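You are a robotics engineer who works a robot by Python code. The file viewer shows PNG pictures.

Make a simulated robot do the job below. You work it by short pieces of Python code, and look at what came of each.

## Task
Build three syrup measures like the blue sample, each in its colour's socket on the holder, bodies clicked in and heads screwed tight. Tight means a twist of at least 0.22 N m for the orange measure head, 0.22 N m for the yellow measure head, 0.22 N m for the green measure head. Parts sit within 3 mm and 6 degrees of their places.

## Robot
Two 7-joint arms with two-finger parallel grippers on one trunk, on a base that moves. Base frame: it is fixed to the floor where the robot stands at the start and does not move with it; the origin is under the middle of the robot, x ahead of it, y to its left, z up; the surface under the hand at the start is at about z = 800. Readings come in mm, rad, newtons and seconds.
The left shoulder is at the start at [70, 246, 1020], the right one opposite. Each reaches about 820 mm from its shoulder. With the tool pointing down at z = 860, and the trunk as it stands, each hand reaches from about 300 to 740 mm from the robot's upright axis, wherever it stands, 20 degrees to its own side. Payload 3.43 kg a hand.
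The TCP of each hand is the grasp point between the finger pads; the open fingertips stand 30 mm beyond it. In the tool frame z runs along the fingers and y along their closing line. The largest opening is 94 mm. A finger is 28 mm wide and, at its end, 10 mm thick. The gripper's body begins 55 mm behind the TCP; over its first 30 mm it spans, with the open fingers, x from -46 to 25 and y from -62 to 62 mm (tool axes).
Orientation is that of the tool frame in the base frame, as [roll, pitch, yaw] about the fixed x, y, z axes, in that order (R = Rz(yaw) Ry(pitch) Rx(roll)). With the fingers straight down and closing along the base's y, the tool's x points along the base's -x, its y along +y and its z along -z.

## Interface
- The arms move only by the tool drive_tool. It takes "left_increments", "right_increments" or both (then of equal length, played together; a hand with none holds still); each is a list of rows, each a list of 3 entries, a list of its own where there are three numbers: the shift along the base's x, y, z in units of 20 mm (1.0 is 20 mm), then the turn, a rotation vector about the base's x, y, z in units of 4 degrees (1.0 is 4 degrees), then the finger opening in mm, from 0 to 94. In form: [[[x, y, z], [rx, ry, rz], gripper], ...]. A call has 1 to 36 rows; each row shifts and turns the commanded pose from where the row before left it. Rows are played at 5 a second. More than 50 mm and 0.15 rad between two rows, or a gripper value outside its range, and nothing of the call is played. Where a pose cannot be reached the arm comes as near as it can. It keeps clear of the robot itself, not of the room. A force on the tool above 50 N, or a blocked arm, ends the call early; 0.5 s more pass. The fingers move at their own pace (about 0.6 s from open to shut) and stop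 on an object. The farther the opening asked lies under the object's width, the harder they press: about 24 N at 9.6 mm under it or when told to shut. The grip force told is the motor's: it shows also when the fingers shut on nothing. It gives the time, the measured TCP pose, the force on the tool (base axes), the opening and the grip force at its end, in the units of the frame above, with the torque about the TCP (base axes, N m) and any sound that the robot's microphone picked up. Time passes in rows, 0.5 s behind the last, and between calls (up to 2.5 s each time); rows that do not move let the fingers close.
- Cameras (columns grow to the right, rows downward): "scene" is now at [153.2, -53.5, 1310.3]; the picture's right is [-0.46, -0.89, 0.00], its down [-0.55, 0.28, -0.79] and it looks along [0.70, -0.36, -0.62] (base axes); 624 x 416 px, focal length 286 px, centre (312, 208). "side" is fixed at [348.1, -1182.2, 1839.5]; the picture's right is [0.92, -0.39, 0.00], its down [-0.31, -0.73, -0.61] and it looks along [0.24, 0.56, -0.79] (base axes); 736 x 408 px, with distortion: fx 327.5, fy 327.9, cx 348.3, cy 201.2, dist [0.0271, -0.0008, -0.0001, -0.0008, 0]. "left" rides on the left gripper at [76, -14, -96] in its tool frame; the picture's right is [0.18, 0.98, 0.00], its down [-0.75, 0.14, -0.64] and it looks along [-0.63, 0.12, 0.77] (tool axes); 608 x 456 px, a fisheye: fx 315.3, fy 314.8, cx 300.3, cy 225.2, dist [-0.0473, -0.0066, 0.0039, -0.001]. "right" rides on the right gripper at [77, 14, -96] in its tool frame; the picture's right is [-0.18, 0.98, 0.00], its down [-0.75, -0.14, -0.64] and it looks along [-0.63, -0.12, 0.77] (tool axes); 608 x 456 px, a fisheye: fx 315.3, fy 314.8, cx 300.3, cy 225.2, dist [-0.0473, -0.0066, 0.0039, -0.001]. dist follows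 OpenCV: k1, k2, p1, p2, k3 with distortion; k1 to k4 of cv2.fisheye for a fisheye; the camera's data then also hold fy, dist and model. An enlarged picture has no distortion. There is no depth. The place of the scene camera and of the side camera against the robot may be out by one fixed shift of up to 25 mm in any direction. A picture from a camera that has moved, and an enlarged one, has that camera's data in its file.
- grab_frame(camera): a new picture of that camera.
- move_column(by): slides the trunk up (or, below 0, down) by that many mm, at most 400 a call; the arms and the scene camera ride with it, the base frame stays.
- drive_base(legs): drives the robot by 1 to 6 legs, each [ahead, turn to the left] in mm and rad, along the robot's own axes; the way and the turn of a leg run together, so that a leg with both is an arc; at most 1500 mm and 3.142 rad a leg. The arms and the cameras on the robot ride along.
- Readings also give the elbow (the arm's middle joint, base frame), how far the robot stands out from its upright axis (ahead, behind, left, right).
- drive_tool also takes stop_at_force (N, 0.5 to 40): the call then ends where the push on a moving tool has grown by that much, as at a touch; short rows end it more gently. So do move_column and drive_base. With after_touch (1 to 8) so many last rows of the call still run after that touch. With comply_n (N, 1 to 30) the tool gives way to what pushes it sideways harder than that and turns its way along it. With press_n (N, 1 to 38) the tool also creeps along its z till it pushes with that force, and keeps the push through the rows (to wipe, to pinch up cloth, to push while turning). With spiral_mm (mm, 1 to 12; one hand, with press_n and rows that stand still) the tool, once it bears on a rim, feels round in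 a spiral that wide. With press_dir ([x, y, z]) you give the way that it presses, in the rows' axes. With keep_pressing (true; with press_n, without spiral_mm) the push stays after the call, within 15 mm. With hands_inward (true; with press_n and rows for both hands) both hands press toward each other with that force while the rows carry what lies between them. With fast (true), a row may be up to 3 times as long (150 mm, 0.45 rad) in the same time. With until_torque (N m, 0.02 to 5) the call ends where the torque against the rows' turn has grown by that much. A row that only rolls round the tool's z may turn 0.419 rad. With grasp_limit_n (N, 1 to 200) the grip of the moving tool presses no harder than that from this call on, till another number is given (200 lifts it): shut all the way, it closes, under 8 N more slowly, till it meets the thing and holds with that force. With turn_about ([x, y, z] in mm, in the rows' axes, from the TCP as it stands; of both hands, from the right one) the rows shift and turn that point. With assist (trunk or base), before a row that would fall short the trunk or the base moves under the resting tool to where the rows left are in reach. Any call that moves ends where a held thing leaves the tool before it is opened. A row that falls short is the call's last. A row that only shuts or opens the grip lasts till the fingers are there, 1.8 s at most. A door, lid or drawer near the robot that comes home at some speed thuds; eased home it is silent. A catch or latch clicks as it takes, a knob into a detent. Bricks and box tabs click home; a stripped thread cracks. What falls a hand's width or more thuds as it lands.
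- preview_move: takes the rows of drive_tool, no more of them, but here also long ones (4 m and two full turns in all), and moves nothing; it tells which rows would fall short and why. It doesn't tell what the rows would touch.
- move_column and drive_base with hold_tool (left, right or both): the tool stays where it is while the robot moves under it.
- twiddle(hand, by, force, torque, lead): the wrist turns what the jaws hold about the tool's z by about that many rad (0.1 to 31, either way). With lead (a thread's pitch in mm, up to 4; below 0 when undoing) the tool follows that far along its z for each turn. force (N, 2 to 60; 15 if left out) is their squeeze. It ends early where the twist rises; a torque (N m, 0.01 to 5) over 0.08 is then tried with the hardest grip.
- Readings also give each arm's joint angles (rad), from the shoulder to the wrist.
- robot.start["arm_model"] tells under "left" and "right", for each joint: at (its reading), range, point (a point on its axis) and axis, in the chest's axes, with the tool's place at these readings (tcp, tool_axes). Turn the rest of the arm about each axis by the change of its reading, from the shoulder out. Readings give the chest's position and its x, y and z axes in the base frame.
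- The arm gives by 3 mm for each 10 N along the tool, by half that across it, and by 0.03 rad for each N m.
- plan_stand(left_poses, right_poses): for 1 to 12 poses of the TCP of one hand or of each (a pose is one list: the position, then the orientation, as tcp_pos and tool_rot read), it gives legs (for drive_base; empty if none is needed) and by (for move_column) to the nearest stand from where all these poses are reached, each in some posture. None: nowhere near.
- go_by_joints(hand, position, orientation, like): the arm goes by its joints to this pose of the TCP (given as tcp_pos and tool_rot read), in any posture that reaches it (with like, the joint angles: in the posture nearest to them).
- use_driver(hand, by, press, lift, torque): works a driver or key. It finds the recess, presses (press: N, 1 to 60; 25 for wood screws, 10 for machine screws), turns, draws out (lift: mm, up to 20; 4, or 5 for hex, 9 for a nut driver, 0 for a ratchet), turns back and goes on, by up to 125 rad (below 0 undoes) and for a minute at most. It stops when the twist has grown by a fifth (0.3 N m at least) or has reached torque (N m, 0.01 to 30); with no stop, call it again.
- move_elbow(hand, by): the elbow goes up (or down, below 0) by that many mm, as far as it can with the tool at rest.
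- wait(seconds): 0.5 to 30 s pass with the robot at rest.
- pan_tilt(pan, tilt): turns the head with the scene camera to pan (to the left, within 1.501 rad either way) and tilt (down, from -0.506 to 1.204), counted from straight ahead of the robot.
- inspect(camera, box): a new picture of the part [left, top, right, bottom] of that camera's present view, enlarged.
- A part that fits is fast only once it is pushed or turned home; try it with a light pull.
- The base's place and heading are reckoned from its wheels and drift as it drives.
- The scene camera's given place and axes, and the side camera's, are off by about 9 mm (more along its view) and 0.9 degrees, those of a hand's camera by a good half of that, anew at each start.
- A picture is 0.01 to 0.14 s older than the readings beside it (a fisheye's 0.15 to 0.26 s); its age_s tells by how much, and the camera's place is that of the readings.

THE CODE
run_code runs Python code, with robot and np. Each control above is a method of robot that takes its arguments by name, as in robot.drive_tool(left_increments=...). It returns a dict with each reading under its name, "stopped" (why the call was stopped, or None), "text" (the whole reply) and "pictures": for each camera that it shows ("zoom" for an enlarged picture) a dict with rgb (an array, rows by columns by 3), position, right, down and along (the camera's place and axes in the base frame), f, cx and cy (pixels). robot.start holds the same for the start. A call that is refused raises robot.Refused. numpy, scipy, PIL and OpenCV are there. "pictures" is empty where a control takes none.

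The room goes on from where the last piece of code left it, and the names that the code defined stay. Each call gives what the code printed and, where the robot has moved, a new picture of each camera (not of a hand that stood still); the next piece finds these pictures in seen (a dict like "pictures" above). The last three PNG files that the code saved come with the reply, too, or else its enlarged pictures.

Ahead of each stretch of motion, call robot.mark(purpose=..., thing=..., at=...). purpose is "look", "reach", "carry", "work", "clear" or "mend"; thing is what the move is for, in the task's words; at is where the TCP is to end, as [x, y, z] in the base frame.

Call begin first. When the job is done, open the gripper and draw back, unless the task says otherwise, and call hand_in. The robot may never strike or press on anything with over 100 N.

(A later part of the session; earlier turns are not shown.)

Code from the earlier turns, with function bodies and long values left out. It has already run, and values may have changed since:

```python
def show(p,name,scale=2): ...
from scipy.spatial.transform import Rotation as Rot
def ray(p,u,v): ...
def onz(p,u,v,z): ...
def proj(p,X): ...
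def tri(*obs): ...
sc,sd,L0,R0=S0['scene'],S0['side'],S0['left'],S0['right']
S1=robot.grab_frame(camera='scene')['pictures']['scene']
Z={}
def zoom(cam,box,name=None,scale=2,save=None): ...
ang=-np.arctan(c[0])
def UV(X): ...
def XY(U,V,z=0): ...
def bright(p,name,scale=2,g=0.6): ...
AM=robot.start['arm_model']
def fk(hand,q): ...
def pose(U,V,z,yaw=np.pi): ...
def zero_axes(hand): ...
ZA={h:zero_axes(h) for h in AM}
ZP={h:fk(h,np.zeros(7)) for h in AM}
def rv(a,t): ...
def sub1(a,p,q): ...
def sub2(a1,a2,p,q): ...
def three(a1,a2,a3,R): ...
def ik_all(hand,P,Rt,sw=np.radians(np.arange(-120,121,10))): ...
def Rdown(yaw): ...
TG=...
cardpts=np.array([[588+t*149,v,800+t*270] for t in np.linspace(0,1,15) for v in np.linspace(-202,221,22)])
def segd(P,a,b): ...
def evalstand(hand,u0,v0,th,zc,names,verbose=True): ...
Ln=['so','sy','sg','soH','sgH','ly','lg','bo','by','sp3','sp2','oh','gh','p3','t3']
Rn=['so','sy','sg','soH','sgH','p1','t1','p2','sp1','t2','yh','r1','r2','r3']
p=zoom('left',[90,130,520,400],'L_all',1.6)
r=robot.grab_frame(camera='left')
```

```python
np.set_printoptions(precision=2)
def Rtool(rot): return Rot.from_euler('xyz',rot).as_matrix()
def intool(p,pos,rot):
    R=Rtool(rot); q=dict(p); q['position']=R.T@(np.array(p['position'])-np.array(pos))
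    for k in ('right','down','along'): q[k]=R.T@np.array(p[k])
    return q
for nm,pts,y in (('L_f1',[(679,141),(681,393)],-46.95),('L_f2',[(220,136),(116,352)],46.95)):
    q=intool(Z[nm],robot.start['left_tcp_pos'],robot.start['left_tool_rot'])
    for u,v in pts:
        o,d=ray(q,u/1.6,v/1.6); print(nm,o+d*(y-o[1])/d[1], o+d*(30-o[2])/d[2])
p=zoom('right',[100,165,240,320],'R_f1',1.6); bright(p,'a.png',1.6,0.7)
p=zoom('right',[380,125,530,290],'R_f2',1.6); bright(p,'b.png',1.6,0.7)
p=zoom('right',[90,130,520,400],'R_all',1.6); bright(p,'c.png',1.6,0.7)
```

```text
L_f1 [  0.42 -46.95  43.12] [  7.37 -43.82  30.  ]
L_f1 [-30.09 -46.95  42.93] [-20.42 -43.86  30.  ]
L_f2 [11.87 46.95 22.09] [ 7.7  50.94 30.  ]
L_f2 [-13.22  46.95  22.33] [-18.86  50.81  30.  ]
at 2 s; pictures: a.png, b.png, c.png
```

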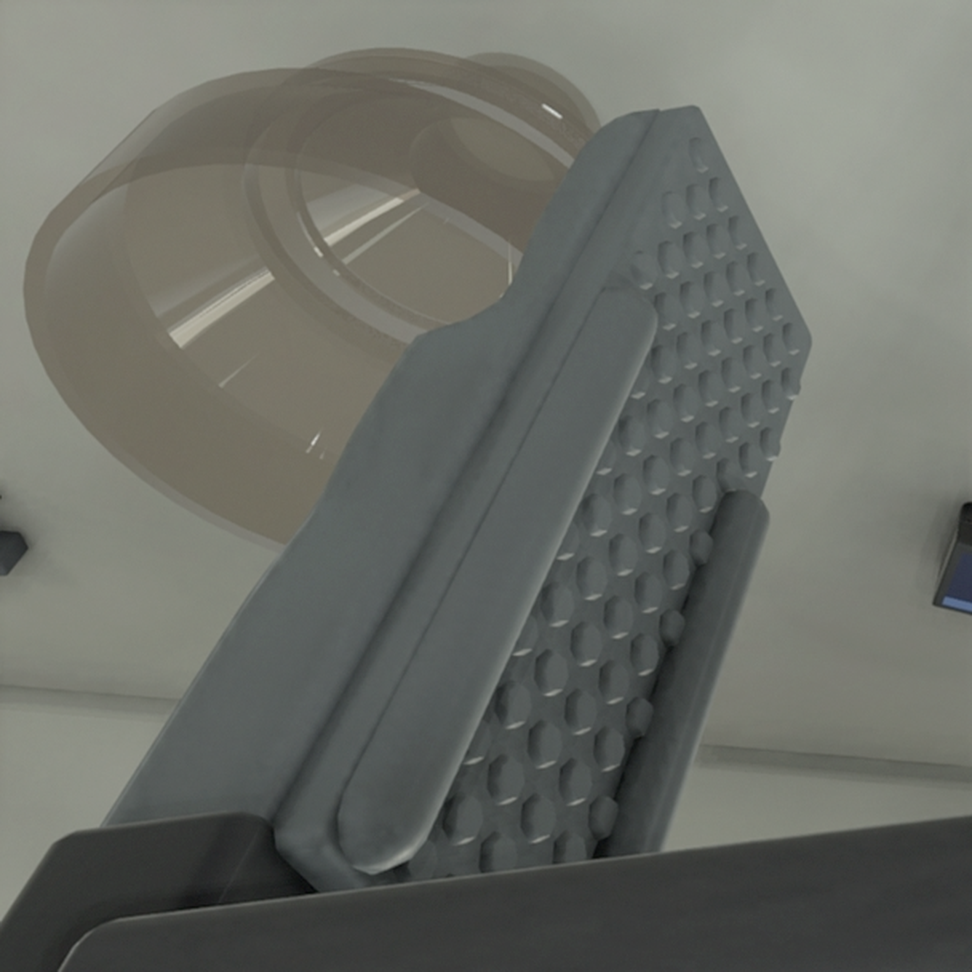

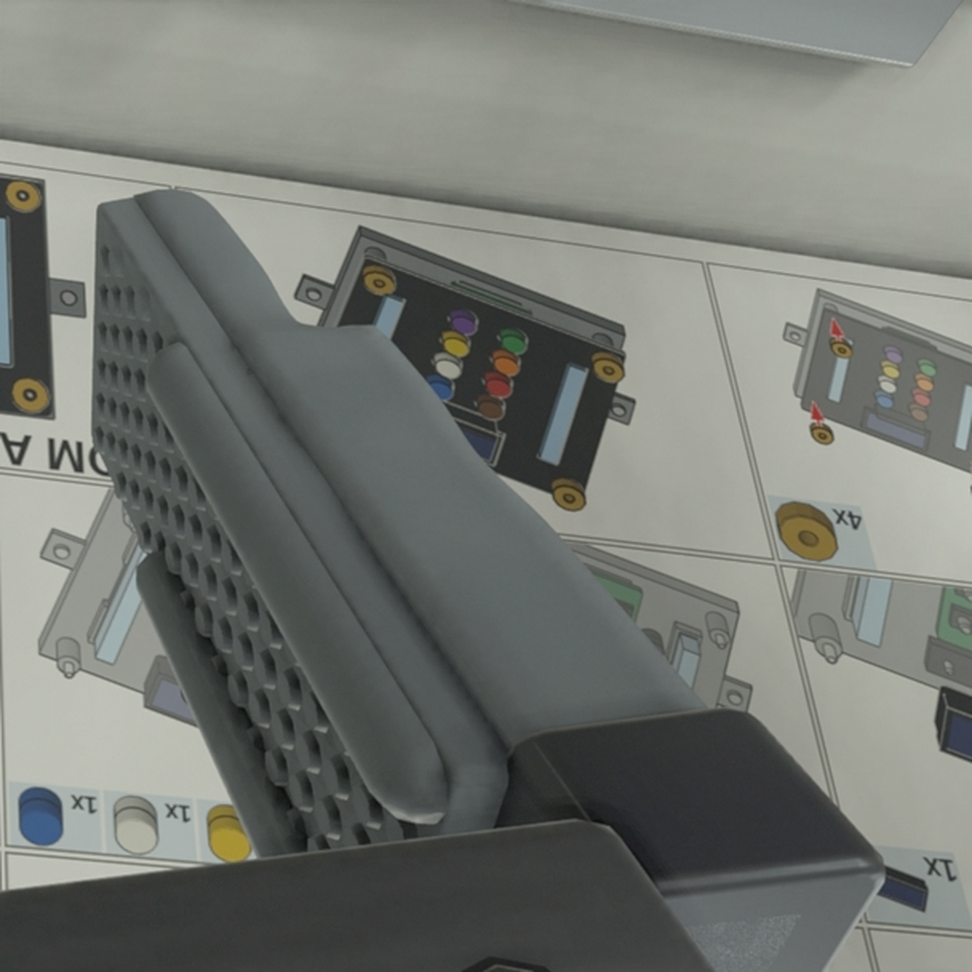

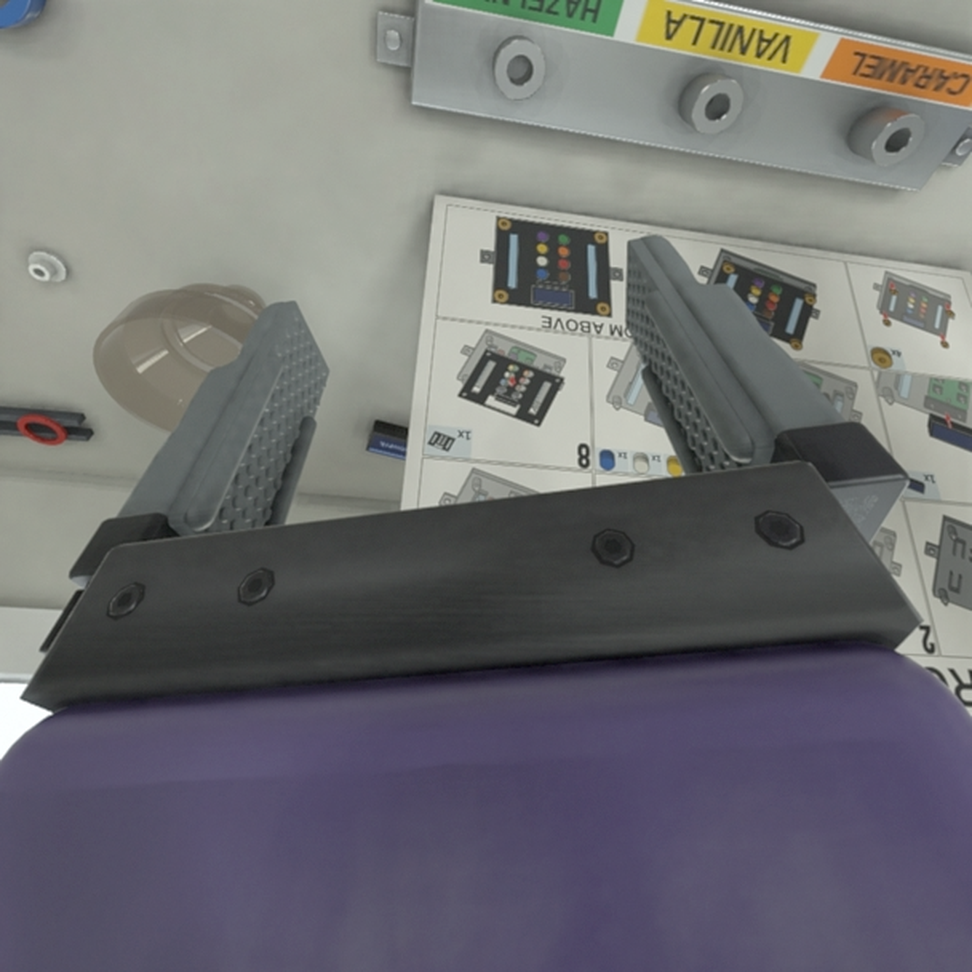

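```python
import time
from scipy.optimize import least_squares
def camR(p): return np.stack([p['right'],p['down'],p['along']],1)   # cam->world
NOM={}
for h,p in (('left',L0),('right',R0)):
    q=intool(p,robot.start[h+'_tcp_pos'],robot.start[h+'_tool_rot']); NOM[h]=(q['position'],Rot.from_matrix(camR(q)).as_matrix()); print(h,NOM[h][0]); print(np.round(NOM[h][1],4))
def cray(p,u,v):
    q=dict(p); q['position']=np.zeros(3); q['right'],q['down'],q['along']=np.eye(3); return ray(q,u,v)[1]
FO={'left':dict(c=[cray(Z['L_f1'],679/1.6,141/1.6),cray(Z['L_f1'],681/1.6,393/1.6),cray(Z['L_f2'],220/1.6,136/1.6),cray(Z['L_f2'],116/1.6,352/1.6)],
      s=[cray(Z['L_all'],u/1.6,v/1.6) for u,v in [(216.5,523),(359,536.5),(668,567),(782,578)]],gap=93.9),
    'right':dict(c=[cray(Z['R_f1'],695/1.6,105/1.6),cray(Z['R_f1'],811/1.6,346/1.6),cray(Z['R_f2'],98/1.6,207/1.6),cray(Z['R_f2'],94/1.6,446/1.6)],
      s=[cray(Z['R_all'],u/1.6,v/1.6) for u,v in [(126,600),(255.5,586),(613,547.5),(780,529.5)]],gap=94.1)}
def perp(X,o,d):
    w=X-o; e1=np.cross(d,[0.3,0.9,0.1]); e1/=np.linalg.norm(e1); e2=np.cross(d,e1); return np.array([w@e1,w@e2])
def finger_res(h,t,R,g):
    w,dy,xs,zs,y1,y2=g; o=FO[h]; yi=o['gap']/2+dy; res=[]
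    for X,d in zip([(w,-yi,30),(-w,-yi,30),(w,yi,30),(-w,yi,30)],o['c']): res+=list(perp(np.array(X),t,R@d)/0.25)
    for X,d in zip([(xs,-y2,zs),(xs,-y1,zs),(xs,y1,zs),(xs,y2,zs)],o['s']): res+=list(perp(np.array(X),t,R@d)/0.15)
    return res
def f(x):
    res=[]
    for i,h in enumerate(('left','right')):
        t=NOM[h][0]+x[6*i:6*i+3]; R=Rot.from_rotvec(x[6*i+3:6*i+6]).as_matrix()@NOM[h][1]
        res+=finger_res(h,t,R,x[12:]); res+=list(x[6*i:6*i+3]/4)+list(x[6*i+3:6*i+6]/0.007)
    res+=[(x[12]-13.7)/0.5,(x[13]-0.3)/0.5]
    return np.array(res)
s=least_squares(f,np.r_[np.zeros(12),13.7,0.3,25,-62,26,48]); print(s.cost); x=s.x
sig=np.sqrt(np.diag(np.linalg.inv(s.jac.T@s.jac)))
for i in (0,1): print(x[6*i:6*i+3],np.degrees(x[6*i+3:6*i+6]),sig[6*i:6*i+3],np.degrees(sig[6*i+3:6*i+6]))
print(x[12:]); print(s.fun)
HE={h:(NOM[h][0]+x[6*i:6*i+3],Rot.from_rotvec(x[6*i+3:6*i+6]).as_matrix()@NOM[h][1]) for i,h in enumerate(('left','right'))}; GG=x[12:].copy()
print(HE)
```

```text
left [ 74.99 -13.39 -97.61]
[[ 0.18 -0.75 -0.63]
 [ 0.98  0.14  0.12]
 [ 0.   -0.64  0.77]]
right [ 77.81  15.59 -93.99]
[[-0.18 -0.75 -0.63]
 [ 0.98 -0.14 -0.12]
 [ 0.   -0.64  0.77]]
7.768651685888487
[ 5.47 -4.28  0.39] [-0.4   0.14  0.17] [0.95 0.56 1.23] [0.15 0.27 0.16]
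[-3.38 -1.29  2.49] [-0.56 -0.03  0.07] [0.89 0.46 1.17] [0.13 0.27 0.15]
[ 13.66   0.3   23.52 -62.55  21.44  39.07]
[-0.02  0.15 -0.71 -0.43 -0.99 -0.46  1.69  0.3   0.13  0.05  0.32  0.13 -0.25 -0.   -0.3   0.11  1.37 -1.07  0.1  -1.01  0.36  0.44  0.48  0.04
  0.21 -0.16  0.69 -0.17 -1.15 -0.   -0.54  0.31 -0.09 -0.26  0.24 -0.14  0.29  0.34 -0.84 -0.32  0.62 -1.4  -0.07  0.18 -0.08  0.01]
{'left': (array([ 80.47, -17.66, -97.22]), array([[ 0.18, -0.76, -0.63],
       [ 0.98,  0.14,  0.12],
       [-0.  , -0.64,  0.77]])), 'right': (array([ 74.43,  14.3 , -91.5 ]), array([[-0.19, -0.75, -0.63],
       [ 0.98, -0.15, -0.11],
       [-0.01, -0.64,  0.77]]))}
at 2 s; pictures: none, as the robot has not moved
```

```python
def fix(p,hand,pos,rot):
    q=dict(p); R=Rtool(rot); t,Rc=HE[hand]; W=R@Rc
    q['position']=np.array(pos)+R@t; q['right'],q['down'],q['along']=W.T; return q
for h in ('left','right'):
    pass
st=robot.start
pl=zoom('left',[20,5,300,160],'L_hold'); show(pl,'a.png',2)
pr=zoom('right',[240,10,590,150],'R_hold'); show(pr,'b.png',2)
ps=zoom('scene',[345,205,624,416],'s1_hold'); show(ps,'c.png',2)
```

```text
at 2 s; pictures: a.png, b.png, c.png
```

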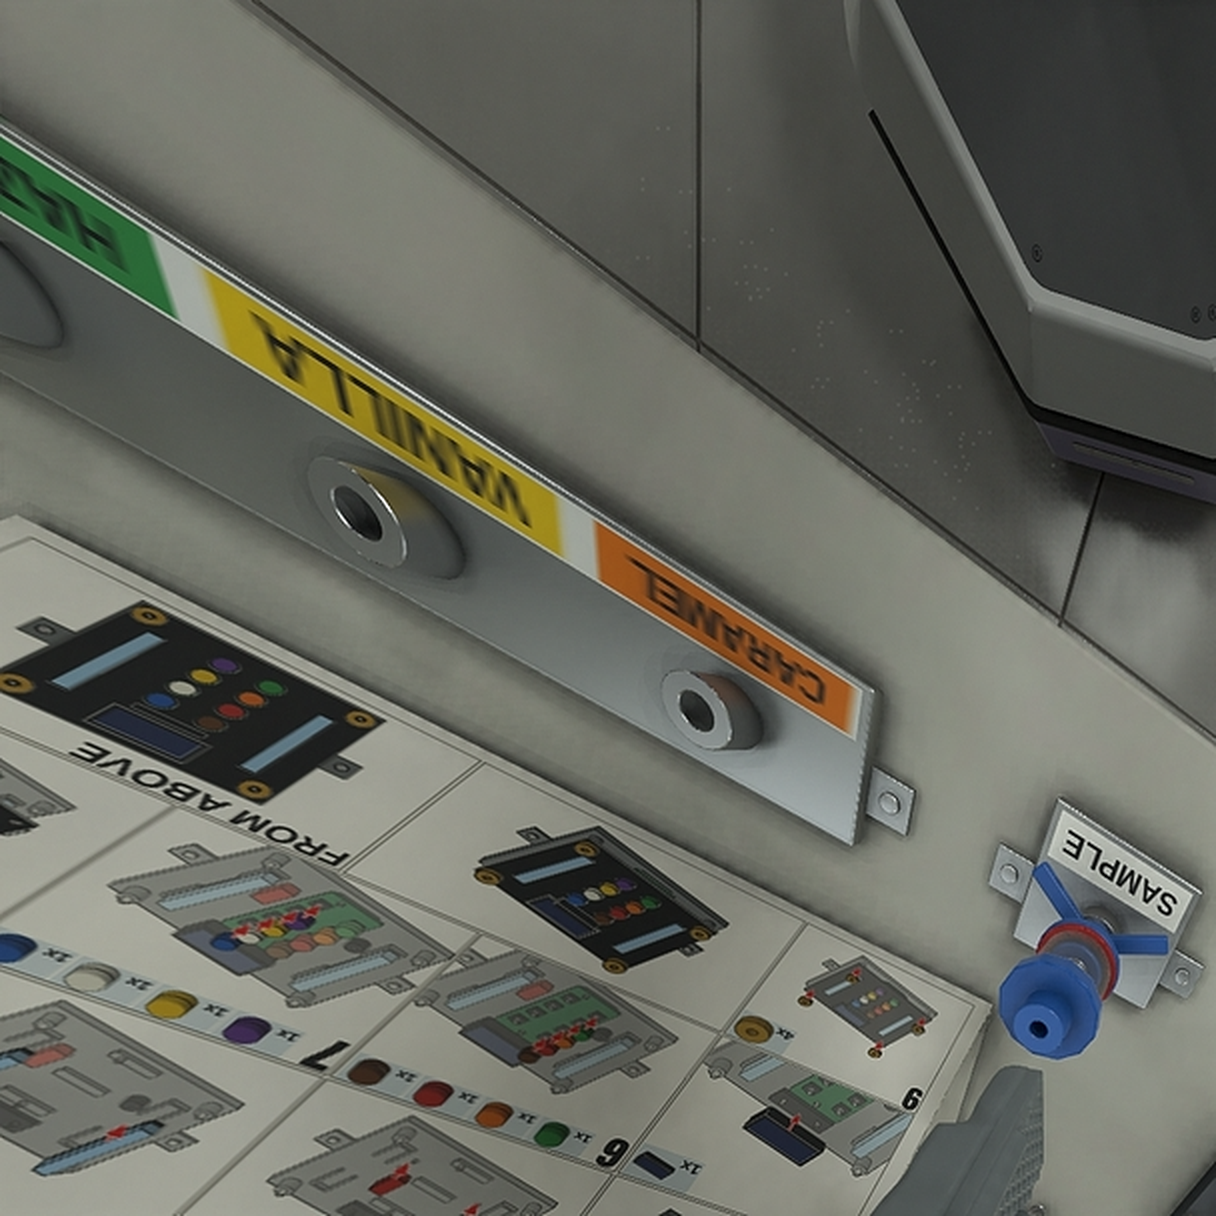

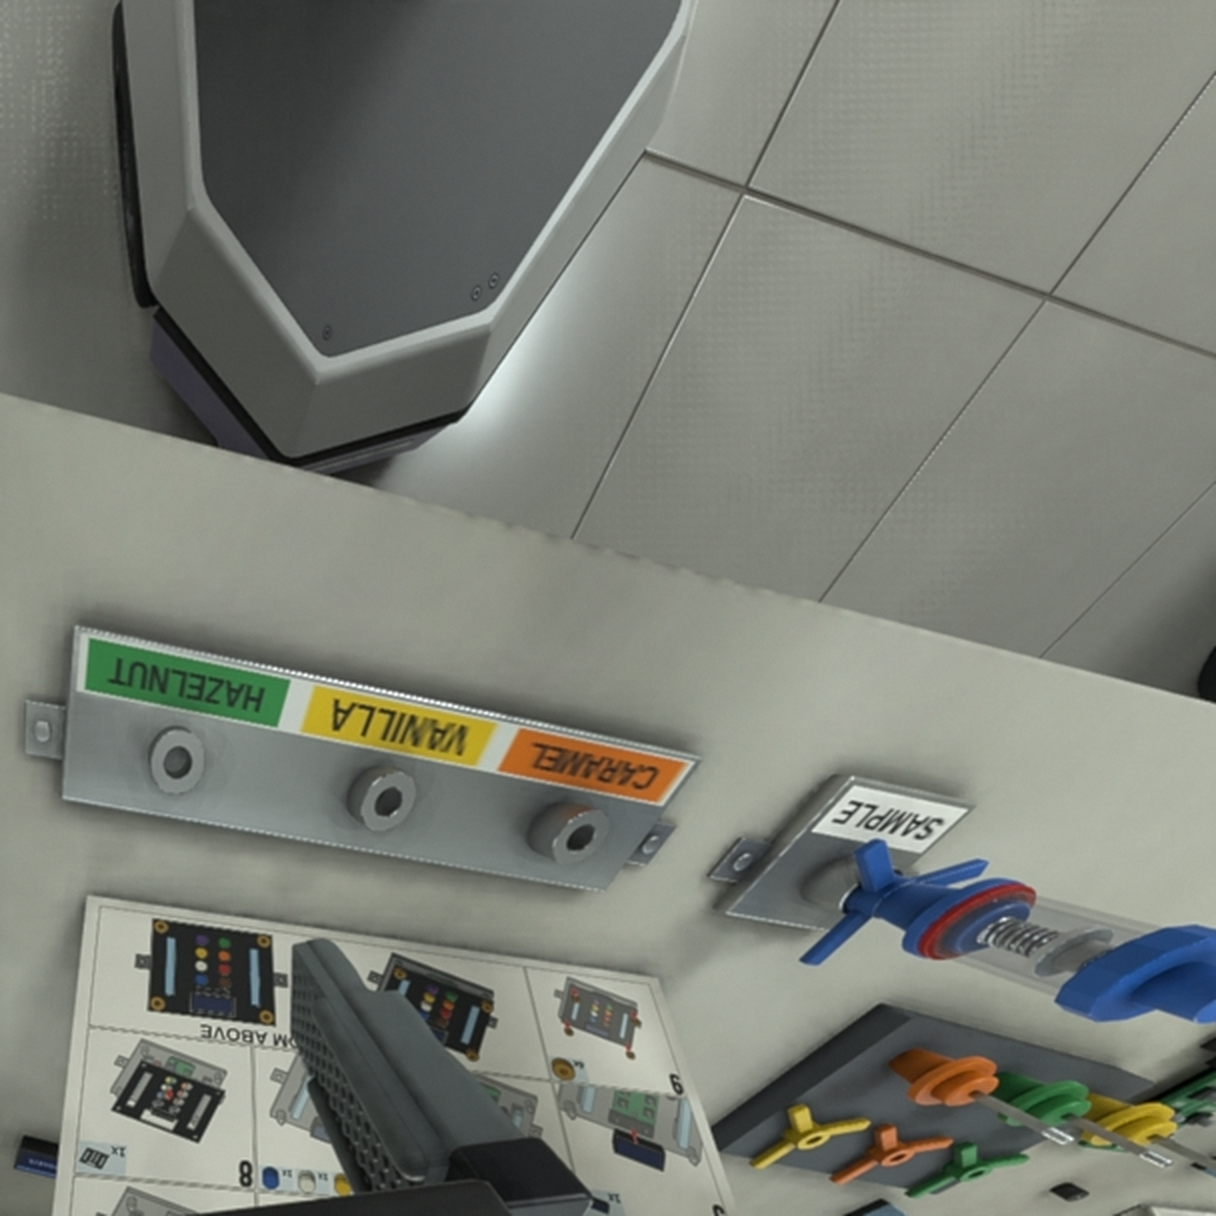

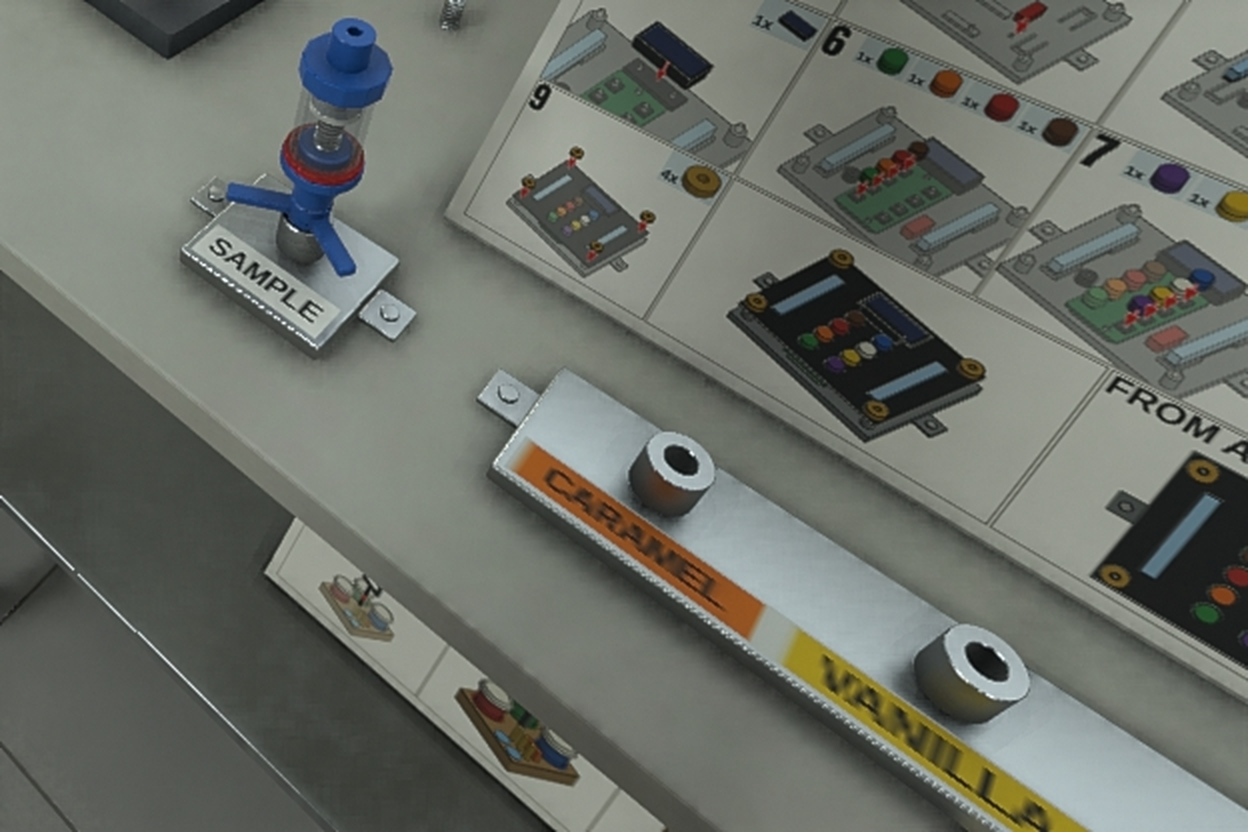

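```python
def O(nm,u,v,s=2): return (nm,cray(Z[nm],u/s-0.0,v/s-0.0))
PTS=dict(
so=[O('L_hold',697,710),O('R_hold',581,834),O('s1_hold',681,460.5)],
sy=[O('L_hold',357,512),O('R_hold',388,800),O('s1_hold',987,662)],
rivL=[O('L_hold',890,802),O('R_hold',652,845),O('s1_hold',508,391)],
srivR=[O('L_hold',1010,872),O('R_hold',743,860),O('s1_hold',390,312)],
cardBL=[O('L_hold',992,1003),O('R_hold',657,978),O('s1_hold',444,214)],
cardBR=[O('L_hold',12,516),O('R_hold',87,897)],
stop=[O('L_hold',1039,1028),O('s1_hold',354,32)],
ly=[O('R_hold',814,1138),O('s1_tray',933,483),O('L_all',461,415,1.6)],
lo=[O('R_hold',895,1157),O('s1_tray',684,336),O('L_all',536,453,1.6)],
lg=[O('R_hold',972,1168),O('s1_tray',466,207),O('L_all',603,486,1.6)],
bscrew=[O('L_hold',1037,254),O('R_hold',327,332)],
bfront=[O('L_hold',1030,412),O('R_hold',296,463)],
ro=[O('s1_tray',760,350),O('L_all',517,426,1.6)],
rg=[O('s1_tray',496,196),O('L_all',605,472,1.6)],
trayc=[O('R_hold',893,1012),O('s1_tray',762,750),O('L_all',494,317,1.6)][1:],
)
names=list(PTS)
def unpack(x):
    C={}
    for i,h in enumerate(('left','right')):
        t=NOM[h][0]+x[6*i:6*i+3]; R=Rot.from_rotvec(x[6*i+3:6*i+6]).as_matrix()@NOM[h][1]
        n=x[18+6*i:24+6*i]; Rt=Rot.from_rotvec(n[3:]).as_matrix()@Rtool(st[h+'_tool_rot']); P=np.array(st[h+'_tcp_pos'])+n[:3]
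        C[h]=(t,R); C[h[0].upper()]=(P+Rt@t,Rt@R)
    C['s']=(S1['position']+x[30:33],Rot.from_rotvec(x[33:36]).as_matrix()@camR(S1))
    return C
def f(x):
    C=unpack(x); res=[]
    for i,h in enumerate(('left','right')):
        res+=finger_res(h,*C[h],x[12:18]); res+=list(x[6*i:6*i+3]/4)+list(x[6*i+3:6*i+6]/0.007)
        res+=list(x[18+6*i:21+6*i]/0.8)+list(x[21+6*i:24+6*i]/0.001)
    res+=[(x[12]-13.7)/0.5,(x[13]-0.3)/0.5]+list(x[30:33]/15)+list(x[33:36]/0.012)
    for j,n in enumerate(names):
        X=x[36+3*j:39+3*j]
        for nm,d in PTS[n]:
            o,R=C[nm[0]]; res+=list(perp(X,o,R@d)/(np.linalg.norm(X-o)*0.0015))
    res.append((x[36+2]-x[39+2])/0.2)
    k=36+3*names.index('ly'); res+=[(x[k+2]-x[k+5])/0.2,(x[k+2]-x[k+8])/0.2]
    return np.array(res)
x0=np.r_[x[:18],np.zeros(18)]; C=unpack(x0); X0=[]
for n in names:
    A=np.zeros((3,3)); b=np.zeros(3)
    for nm,d in PTS[n]:
        o,R=C[nm[0]]; dd=R@d; M=np.eye(3)-np.outer(dd,dd); A+=M; b+=M@o
    X0+=list(np.linalg.solve(A,b))
s=least_squares(f,np.r_[x0,X0],loss='soft_l1'); xb=s.x; print(s.cost)
sig=np.sqrt(np.diag(np.linalg.inv(s.jac.T@s.jac)))
for i in (0,1): print(xb[6*i:6*i+3],np.degrees(xb[6*i+3:6*i+6]),sig[6*i:6*i+3],np.degrees(sig[6*i+3:6*i+6]), xb[18+6*i:21+6*i])
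print('scene',xb[30:33],np.degrees(xb[33:36]))
W0={n:xb[36+3*j:39+3*j] for j,n in enumerate(names)}
for n in names: print(n,W0[n],UV(W0[n]))
C=unpack(xb)
def with_cam(p,c):
    q=dict(p); q['position']=c[0]; q['right'],q['down'],q['along']=c[1].T; return q
pr_=with_cam(Z['R_hold'],C['R'])
zb=W0['bfront'][2]
print('base',[onz(pr_,u/2,v/2,zb) for u,v in [(158,308),(296,463),(466,412)]])
print('sg',UV(onz(pr_,178/2,761/2,W0['so'][2])))
zt=W0['cardBL'][2]
print('edge',[UV(onz(pr_,u/2,v/2,800)) for u,v in [(0,394),(575,538),(1216,702)]])
```

```text
15.41054267633703
[ 5.55 -4.15  0.35] [-0.28  0.18  0.06] [1.02 0.5  1.27] [0.14 0.29 0.13] [ 0.23 -0.04 -0.06]
[-2.89 -1.51  2.59] [-0.68 -0.27  0.07] [0.96 0.4  1.21] [0.12 0.29 0.12] [-0.25  0.02  0.07]
scene [ 6.64  5.91 -2.21] [-0.04  0.04 -0.32]
so [ 512.61 -100.97  832.62] [516.73  77.16 832.62]
sy [ 474.07 -209.65  832.63] [516.96 -38.15 832.63]
rivL [537.56 -32.59 803.78] [517.26 149.95 803.78]
srivR [559.24  29.51 802.94] [516.81 215.72 802.94]
cardBL [638.74  14.56 803.48] [596.7  228.36 803.48]
cardBR [ 502.14 -381.79  805.89] [ 601.23 -190.85  805.89]
stop [579.76  82.93 961.83] [518.18 272.93 961.83]
ly [813.96 191.5  833.76] [702.27 453.88 833.76]
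lo [856.   281.83 833.76] [711.51 553.09 833.76]
lg [896.66 373.67 833.75] [718.95 653.25 833.75]
bscrew [180.36 -79.55 248.64] [196.61 -14.32 248.64]
bfront [256.58 -97.32 207.2 ] [274.36  -5.44 207.2 ]
ro [747.45 226.55 908.25] [627.86 464.55 908.25]
rg [790.76 318.76 907.23] [637.66 565.95 907.23]
trayc [705.43 202.28 815.67] [596.43 427.57 815.67]
base [array([ 123.21, -241.84,  207.2 ]), array([255.45, -97.05, 207.2 ]), array([253.02,  91.29, 207.2 ])]
sg [ 517.12 -152.66  832.62]
edge [array([ 409.57, -247.71,  800.  ]), array([408.51,  11.54, 800.  ]), array([408.08, 399.41, 800.  ])]
at 2 s; pictures: none, as the robot has not moved
```

```python
TG.update(so=(517,77,865),sy=(517,-38,865),sg=(517,-153,865),soM=(517,77,920),soH=(517,77,1020),sgH=(517,-153,1020),ly=(727,452,850),lg=(744,651,850),lgH=(744,651,980),bo=(628,465,870),by=(647,667,870),byH=(647,667,1000),
 sp3=(757,315,835),sp2=(862,510,835),sp2H=(862,510,950),oh=(898,442,835),t3=(445,812,860))
cardpts=np.array([[598+t*149,v,800+t*270] for t in np.linspace(0,1,15) for v in np.linspace(-191,230,22)])
def eval2(hand,u0,v0,th,zc,names,yaw=0,br=-1):
    Rb=rv([0,0,1],np.radians(th)); O_=np.array([u0,v0,zc])
    for n in names:
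        P=Rb.T@(np.array(TG[n])-O_)
        sol=[s for s in ik_all(hand,P,Rdown(np.pi+np.radians(yaw-th)),np.radians(np.arange(-90,91,10))) if s[1][1]<1.45 and s[1][5]*br>0]
        if not sol: print('  ',n,None,round(np.linalg.norm(P+[0,0,190]-ZP[hand][2][1]))); continue
        s=min(sol,key=lambda s:abs(s[0]))
        print('  ',n,[round(np.degrees(a[0])) for a in (sol[0],sol[-1])],s[1],round(segd(cardpts,Rb@s[2]+O_,Rb@s[3]+O_)),round(np.linalg.norm(s[3]-ZP[hand][2][1])))
for zc in (1060,1130):
    print(zc); eval2('left',165,59,-20,zc,['so','soM','sy','sg','soH','sgH','ly','lg','lgH','bo','by','byH','sp3','sp2','sp2H','oh','t3'])
```

```text
1060
   so [-90, 0] [ 2.94 -0.09  0.4   2.43  0.15 -0.57  0.9 ] 194 277
   soM [-90, -20] [ 2.96  0.29  0.5   2.41 -0.27 -0.9   1.43] 221 282
   sy [-90, 10] [ 2.79 -0.25  0.59  2.09  0.18 -0.72  1.17] 194 366
   sg [-90, -10] [ 2.52 -0.35  0.72  1.66  0.01 -0.95  1.54] 194 466
   soH [-90, -40] [ 2.94  0.64  0.75  2.29 -0.21 -1.48  1.79] 269 315
   sgH [-90, 10] [ 2.83 -0.29  0.73  1.55  0.39 -1.39  1.52] 269 489
   ly [-30, 90] [ 2.62  0.45 -0.65  1.72  0.23 -0.86 -0.2 ] 212 452
   lg [-50, 90] [ 2.43  0.88 -0.73  1.    0.35 -1.26 -0.38] 326 576
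   lgH [-40, 90] [ 2.61  0.76 -0.87  0.91  0.47 -1.59 -0.26] 345 586
   bo [0, 90] [ 2.87  0.34 -0.87  2.07  0.19 -0.74 -0.37] 255 371
   by [-10, 90] [ 2.79  0.77 -1.09  1.38  0.3  -1.1  -0.58] 380 520
   byH [0, 90] [ 2.9   0.59 -1.15  1.28  0.42 -1.45 -0.46] 401 536
   sp3 [-90, 60] [ 2.5   0.29 -0.36  1.75  0.21 -0.81  0.1 ] 82 446
   sp2 [-90, 90] [ 2.05  0.71 -0.33  0.78  0.38 -1.36 -0.03] 211 600
   sp2H [-90, 90] [ 2.25  0.64 -0.45  0.73  0.49 -1.63  0.07] 230 604
   oh [-90, 90] [ 1.93  0.61 -0.21  0.66  0.41 -1.43  0.12] 160 610
   t3 [20, 90] [ 2.96  1.02 -1.77  1.12  0.75 -1.26 -1.18] 439 561
1130
   so [-90, 10] [ 2.68 -0.19  0.36  2.39  0.07 -0.3   0.83] 194 287
   soM [-90, 10] [ 2.88 -0.11  0.39  2.42  0.13 -0.51  0.88] 221 278
   sy [-90, 0] [ 2.6  -0.36  0.54  2.06  0.13 -0.51  1.11] 194 373
   sg [-90, -20] [ 2.28 -0.33  0.72  1.63 -0.31 -0.85  1.7 ] 194 472
   soH [-90, -30] [ 2.94  0.47  0.59  2.39 -0.33 -1.11  1.62] 269 288
   sgH [-90, 0] [ 2.75 -0.35  0.7   1.63  0.32 -1.17  1.44] 269 473
   ly [-90, 90] [ 2.46  0.55 -0.57  1.69  0.18 -0.7  -0.24] 214 461
   lg [-50, 90] [ 2.23  0.97 -0.57  0.94  0.31 -1.15 -0.42] 334 583
   lgH [-40, 90] [ 2.54  0.81 -0.81  0.99  0.4  -1.4  -0.33] 362 577
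   bo [-10, 90] [ 2.72  0.49 -0.81  2.05  0.14 -0.54 -0.43] 255 377
   by [-10, 90] [ 2.68  0.89 -1.    1.35  0.25 -0.95 -0.63] 391 525
   byH [0, 90] [ 2.85  0.67 -1.13  1.36  0.35 -1.25 -0.53] 419 524
   sp3 [-90, 70] [ 2.32  0.35 -0.31  1.7   0.17 -0.65  0.06] 83 457
   sp2 [-90, 90] [ 1.84  0.75 -0.18  0.68  0.35 -1.27 -0.07] 214 608
   sp2H [-90, 90] [ 2.15  0.68 -0.39  0.79  0.42 -1.45 -0.  ] 243 599
   oh [-90, 90] [ 1.71  0.64 -0.08  0.53  0.39 -1.36  0.09] 161 618
   t3 [20, 90] [ 2.93  1.16 -1.72  1.08  0.73 -1.13 -1.23] 460 566
at 2 s; pictures: none, as the robot has not moved
```

```python
LAST={}
def upd(r):
    global LAST
    LAST=r; return r
def brief(r,h='left'):
    print('stopped:',r['stopped'],'| t',r['clock'],'| UV',UV(r[h+'_tcp_pos']),'rot',r[h+'_tool_rot'],'F',r[h+'_ft_force'],'T',r[h+'_torque'],'gap',r[h+'_finger_gap'],'grip',r[h+'_finger_force'],'q',r[h+'_joint angles'],'chest',r['chest position'][2])
    for k in r:
        if 'sound' in k or 'heard' in k: print(k,r[k])
robot.mark(purpose='reach',thing='yellow lever on the tray',at=[float(a) for a in XY(727,452,850)])
r=upd(robot.move_column(by=100)); brief(r)
r=upd(robot.drive_base(legs=[[178,0],[0,-0.693]])); print(r['text'])
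```

```text
stopped: None | t 3.5 | UV [ 479.34  333.68 1186.9 ] rot [3.141, 0.0, 3.141] F [0.2, 0.9, 0.5] T [0.02, 0.0, -0.01] gap 93.9 grip 0.0 q [2.628, -0.024, 0.264, 1.1, 0.487, -1.866, 0.84] chest 1119.1
clock: 7.0
left_tcp_pos: [707.3, -247.8, 1186.9]
left_tool_rot: [3.141, 0.001, 2.436]
left_ft_force: [0.1, 0.6, -0.2]
left_torque: [-0.01, -0.01, 0.02]
left_finger_gap: 93.9
left_finger_force: 0.1
left_joint angles: [2.63, -0.024, 0.262, 1.101, 0.487, -1.868, 0.84]
left_elbow: [509.6, 19.8, 1356.0]
right_tcp_pos: [305.1, -575.1, 1149.1]
right_tool_rot: [3.141, 0.001, 2.438]
right_ft_force: [0.5, 0.1, -0.2]
right_torque: [-0.01, 0.03, 0.01]
right_finger_gap: 94.1
right_finger_force: 0.1
right_joint angles: [2.957, 0.707, 0.29, 1.66, 1.838, 1.827, 2.843]
right_elbow: [7.4, -418.3, 1333.1]
trunk travel left (down, up): [-700.0, 140.0]
robot x, y, heading: [180.0, -3.9, -0.701]
stands out: [623.0, 272.0, 309.0, 502.0]
chest position: [178.9, -0.7, 1119.3]
chest axes: [[0.7621, -0.6474, -0.0003], [0.6474, 0.7621, -0.0007], [0.0007, 0.0003, 1.0]]
head pan, tilt: [0.449, 0.7]
at 7 s; pictures: scene, right, left, side
```

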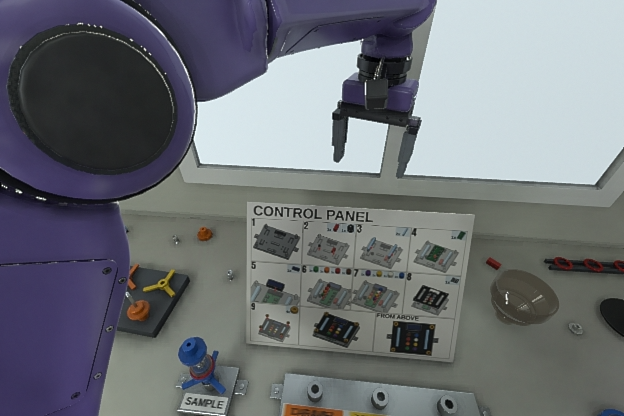

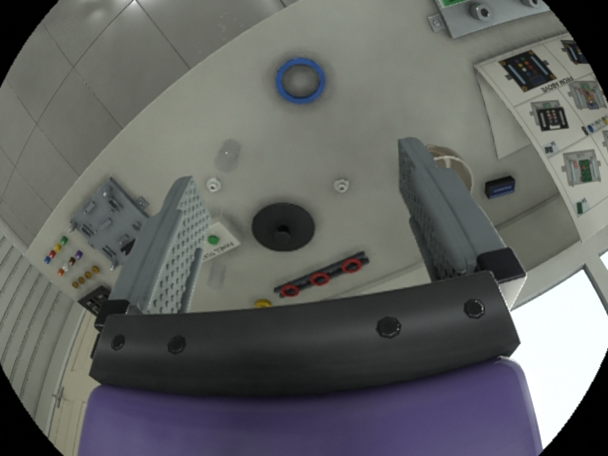

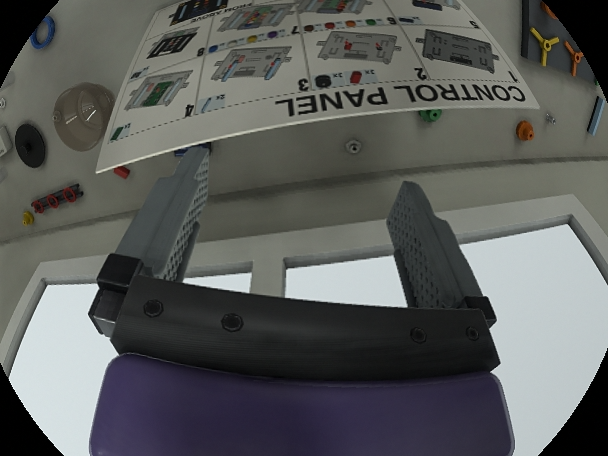

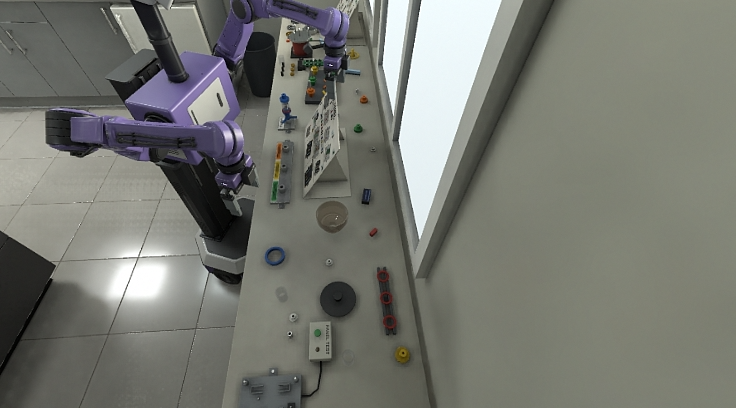

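```python
HE={h:C[h] for h in ('left','right')}; GG=xb[12:18].copy(); SCERR=xb[30:36].copy()
for h in ('left','right'):
    q=intool(seen[h],LAST[h+'_tcp_pos'],LAST[h+'_tool_rot']); print(h,q['position'],NOM[h][0], np.degrees(Rot.from_matrix(Rot.from_matrix(camR(q)).as_matrix()@NOM[h][1].T).as_rotvec()))
    P,R_,_=fk(h,LAST[h+'_joint angles']); ax=np.array(LAST['chest axes']); print('fk',np.array(LAST['chest position'])+ax.T@P,np.array(LAST['chest position'])+ax@P,LAST[h+'_tcp_pos'])
def hcam(h,p=None,r=None):
    r=r or LAST
    base=dict(p) if p is not None else {k:v for k,v in L0.items() if k!='rgb'}
    q=fix(base,h,r[h+'_tcp_pos'],r[h+'_tool_rot']); q['hand']=h; q['tcp']=np.array(r[h+'_tcp_pos']); q['rot']=np.array(r[h+'_tool_rot']); q['gap']=r[h+'_finger_gap']; q['clock']=r['clock']
    return q
def snap(h,X,half,name=None,save=None,scale=1.6,g=0.8):
    c=hcam(h); u,v=proj(c,X); d=np.linalg.norm(np.array(X)-c['position']); s=half/d*315
    box=[max(0,u-s),max(0,v-s),min(608,u+s),min(456,v+s)]
    p=hcam(h,robot.inspect(camera=h,box=[float(b) for b in box])['pictures']['zoom'])
    if name: Z[name]=p
    if save: bright(p,save,scale,g)
    return p
l=hcam('left'); r_=hcam('right')
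for n,(u,v,z) in dict(p3=(353,147,810),gh=(430,114,820),oh=(524,131,815),sp2=(551,120,810),ly=(545,45,833.8)).items(): print(n,UV(onz(l,u,v,z)))
for n,(u,v,z) in dict(p1=(342,185,810),p2=(213,184,810),t1=(228,155,825),t2=(217,275,825),r1=(351,266,813),r2=(319,279,813),r3=(289,290,813),yh=(263,303,815),sg=(481,14,832.6)).items(): print(n,UV(onz(r_,u,v,z)))
Z['L1_full']=hcam('left',seen['left']); Z['R1_full']=hcam('right',seen['right'])
snap('left',onz(l,353,147,810),30,'L1_p3','a.png',1.2)
snap('right',onz(r_,319,279,813),130,'R1_rings','b.png',1.6)
snap('right',onz(r_,213,184,810),110,'R1_p2','c.png',1.6)
snap('right',onz(r_,342,185,810),30,'R1_p1'); snap('left',onz(l,430,114,820),40,'L1_gh'); snap('left',onz(l,535,126,820),80,'L1_oh');
```

```text
left [ 76.43 -13.12 -97.48] [ 74.99 -13.39 -97.61] [-0.13  0.11 -0.05]
fk [ 707.15 -247.32 1186.19] [ 507.68  480.63 1186.91] [707.3, -247.8, 1186.9]
right [ 77.39  15.49 -94.37] [ 77.81  15.59 -93.99] [-0.05  0.03  0.09]
fk [ 305.24 -573.28 1148.24] [ 764.37   31.36 1148.36] [305.1, -575.1, 1149.1]
p3 [905.45  64.4  810.  ]
gh [854.58 198.75 820.  ]
oh [897.17 415.91 815.  ]
sp2 [874.05 499.48 810.  ]
ly [711.96 442.2  833.8 ]
p1 [ 690.45 -481.24  810.  ]
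p2 [ 575.18 -660.06  810.  ]
t1 [ 542.37 -597.68  825.  ]
t2 [ 741.12 -793.57  825.  ]
r1 [ 873.06 -551.56  813.  ]
r2 [ 873.2  -626.29  813.  ]
r3 [ 871.27 -700.14  813.  ]
yh [ 879.62 -777.1   815.  ]
sg [ 517.23 -163.75  832.6 ]
at 7 s; pictures: a.png, b.png, c.png
```

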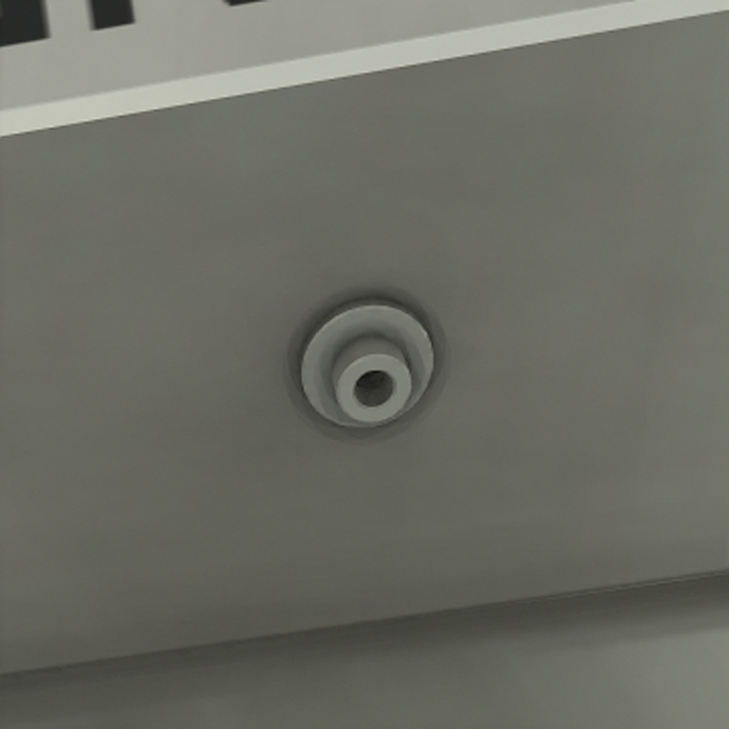

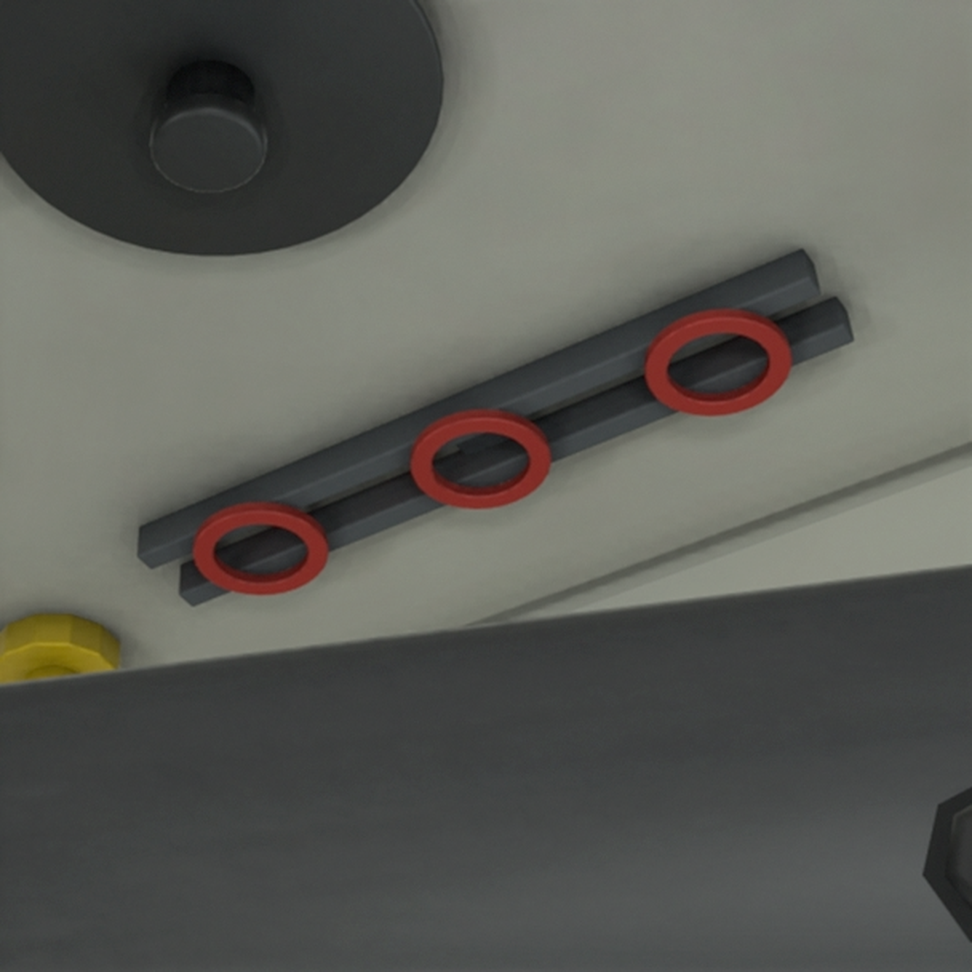

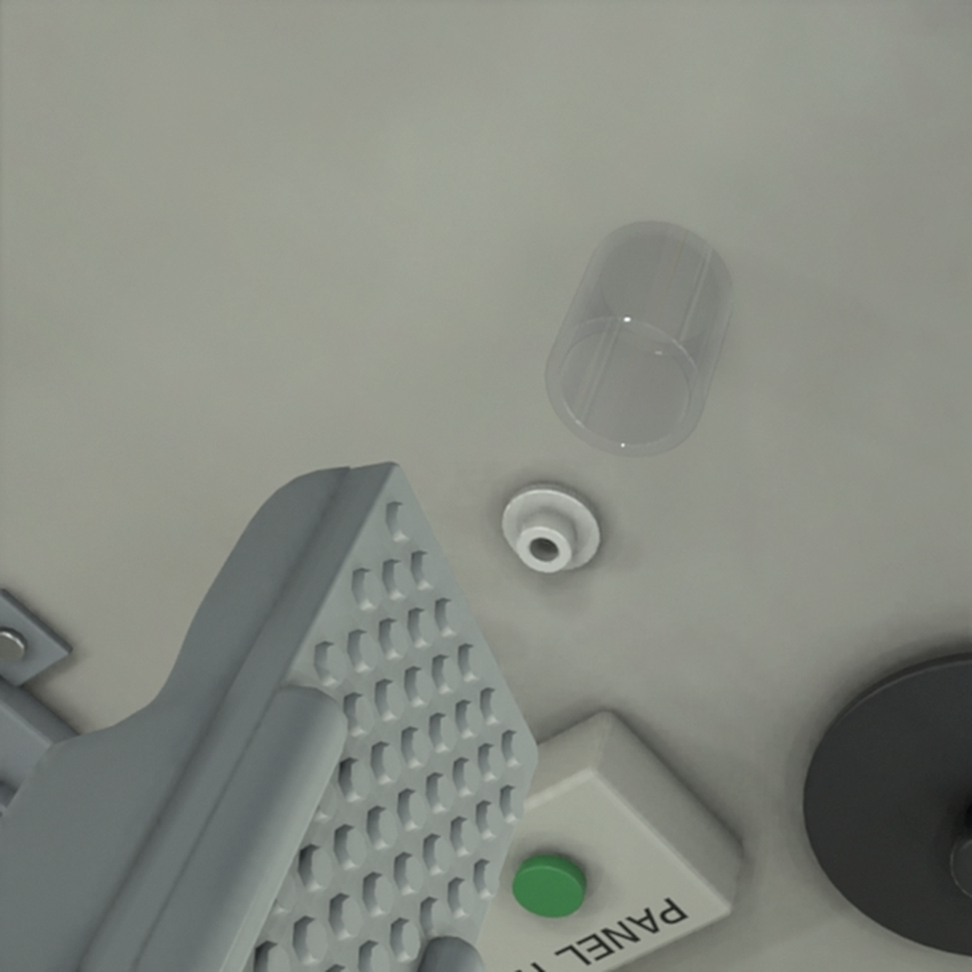

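```python
LOG=[]
def upd(r):
    global LAST
    LAST=r; LOG.append({k:v for k,v in r.items() if k not in('pictures',)}|{'cams':{k:{a:b for a,b in p.items() if a!='rgb'} for k,p in r.get('pictures',{}).items()}}); return r
def curve(pts,rad=60):
    pts=[np.array(p,float) for p in pts]; out=[pts[0]]
    for i in range(1,len(pts)-1):
        a,b,c=pts[i-1:i+2]; la=np.linalg.norm(b-a); lc=np.linalg.norm(c-b)
        ra=min(rad,la*(0.5 if i>1 else 0.6)); rc=min(rad,lc*(0.5 if i<len(pts)-2 else 0.6))
        p0=b+(a-b)/la*ra; p2=b+(c-b)/lc*rc
        for t in np.linspace(0,1,12): out.append((1-t)**2*p0+2*t*(1-t)*b+t*t*p2)
    out.append(pts[-1]); return np.array(out)
def profile(L,vmax,acc=12.):
    n=1
    while True:
        v=np.minimum(vmax,np.minimum(acc*(np.arange(n)+0.7),acc*(n-np.arange(n)-0.3)))
        if v.sum()>=L: return np.cumsum(v)/v.sum()
        n+=1
def Ryaw(deg): return Rdown(np.pi+ang+np.radians(deg))
GAP={'left':94.,'right':94.}
def rows_for(h,way,yaw=None,gap=None,vmax=40,acc=12.,rad=60,gwin=(0.0,1.0),rwin=(0.0,1.0),nmin=1,Rgoal=None,start=None):
    P0=np.array(LAST[h+'_tcp_pos']) if start is None else start
    c=curve([P0]+[XY(*w) for w in way],rad); sl=np.r_[0,np.cumsum(np.linalg.norm(np.diff(c,axis=0),axis=1))]
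    w=np.zeros(3)
    if yaw is not None: Rgoal=Ryaw(yaw)
    if Rgoal is not None: w=Rot.from_matrix(Rgoal@Rtool(LAST[h+'_tool_rot']).T).as_rotvec()
    while True:
        fr=profile(sl[-1],vmax,acc)
        if len(fr)<nmin: fr=(1-np.cos(np.pi*np.arange(1,nmin+1)/nmin))/2
        rf=np.clip((np.r_[0,fr]-rwin[0])/(rwin[1]-rwin[0]),0,1)
        if np.diff(rf).max()*np.linalg.norm(w)<0.13: break
        nmin=len(fr)+1
    P=np.stack([np.interp(np.r_[0,fr]*sl[-1],sl,c[:,k]) for k in range(3)],1)
    g0=GAP[h]; g1=g0 if gap is None else gap
    gf=np.clip((fr-gwin[0])/(gwin[1]-gwin[0]),0,1)
    return [[[float(a) for a in (P[i+1]-P[i])/20],[float(a) for a in np.degrees(w*(rf[i+1]-rf[i]))/4],float(g0+(g1-g0)*gf[i])] for i in range(len(fr))]
def play(h,rows,**kw):
    r=upd(robot.drive_tool(**{h+'_increments':rows},**kw)); GAP[h]=rows[-1][2]; brief(r,h)
    extra=[l for l in r['text'].split('\n') if not any(l.startswith(k) for k in ('clock','left_','right_','trunk travel','robot x','stands out','chest','head pan'))]
    if extra: print('   ',extra)
    return r
def still(h,n,gap=None): return [[[0,0,0],[0,0,0],float(GAP[h] if gap is None else gap)] for i in range(n)]
def go(h,way,kw={},tail=0,**k):
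    rows=rows_for(h,way,**k); rows+=still(h,tail,rows[-1][2]); return play(h,rows,**kw)
def mark(p,thing,U,V,z): robot.mark(purpose=p,thing=thing,at=[float(a) for a in XY(U,V,z)])
def here(h): return UV(LAST[h+'_tcp_pos'])
rows=rows_for('left',[(715,330,1170),(728,442,1060),(730,442,925)],yaw=-4,gap=34,rad=120)
print(len(rows)); print(robot.preview_move(left_increments=rows)['text'])
mark('reach','yellow lever',730,442,850)
play('left',rows)
snap('left',XY(708,442,830),55,'ly_a','a.png');
```

```text
19
every row is in reach
stopped: None | t 11.5 | UV [730.68 441.94 925.7 ] rot [-3.14, 0.0, 2.73] F [0.8, 0.2, 0.0] T [0.0, 0.01, -0.02] gap 33.9 grip 0.1 q [2.585, 1.829, 0.721, 1.752, -0.997, -2.182, 1.066] chest 1118.6
    ["left joints allow a turn about the tool's z of: [4.189, -1.92]"]
at 12 s; pictures: scene, left, side, a.png
```

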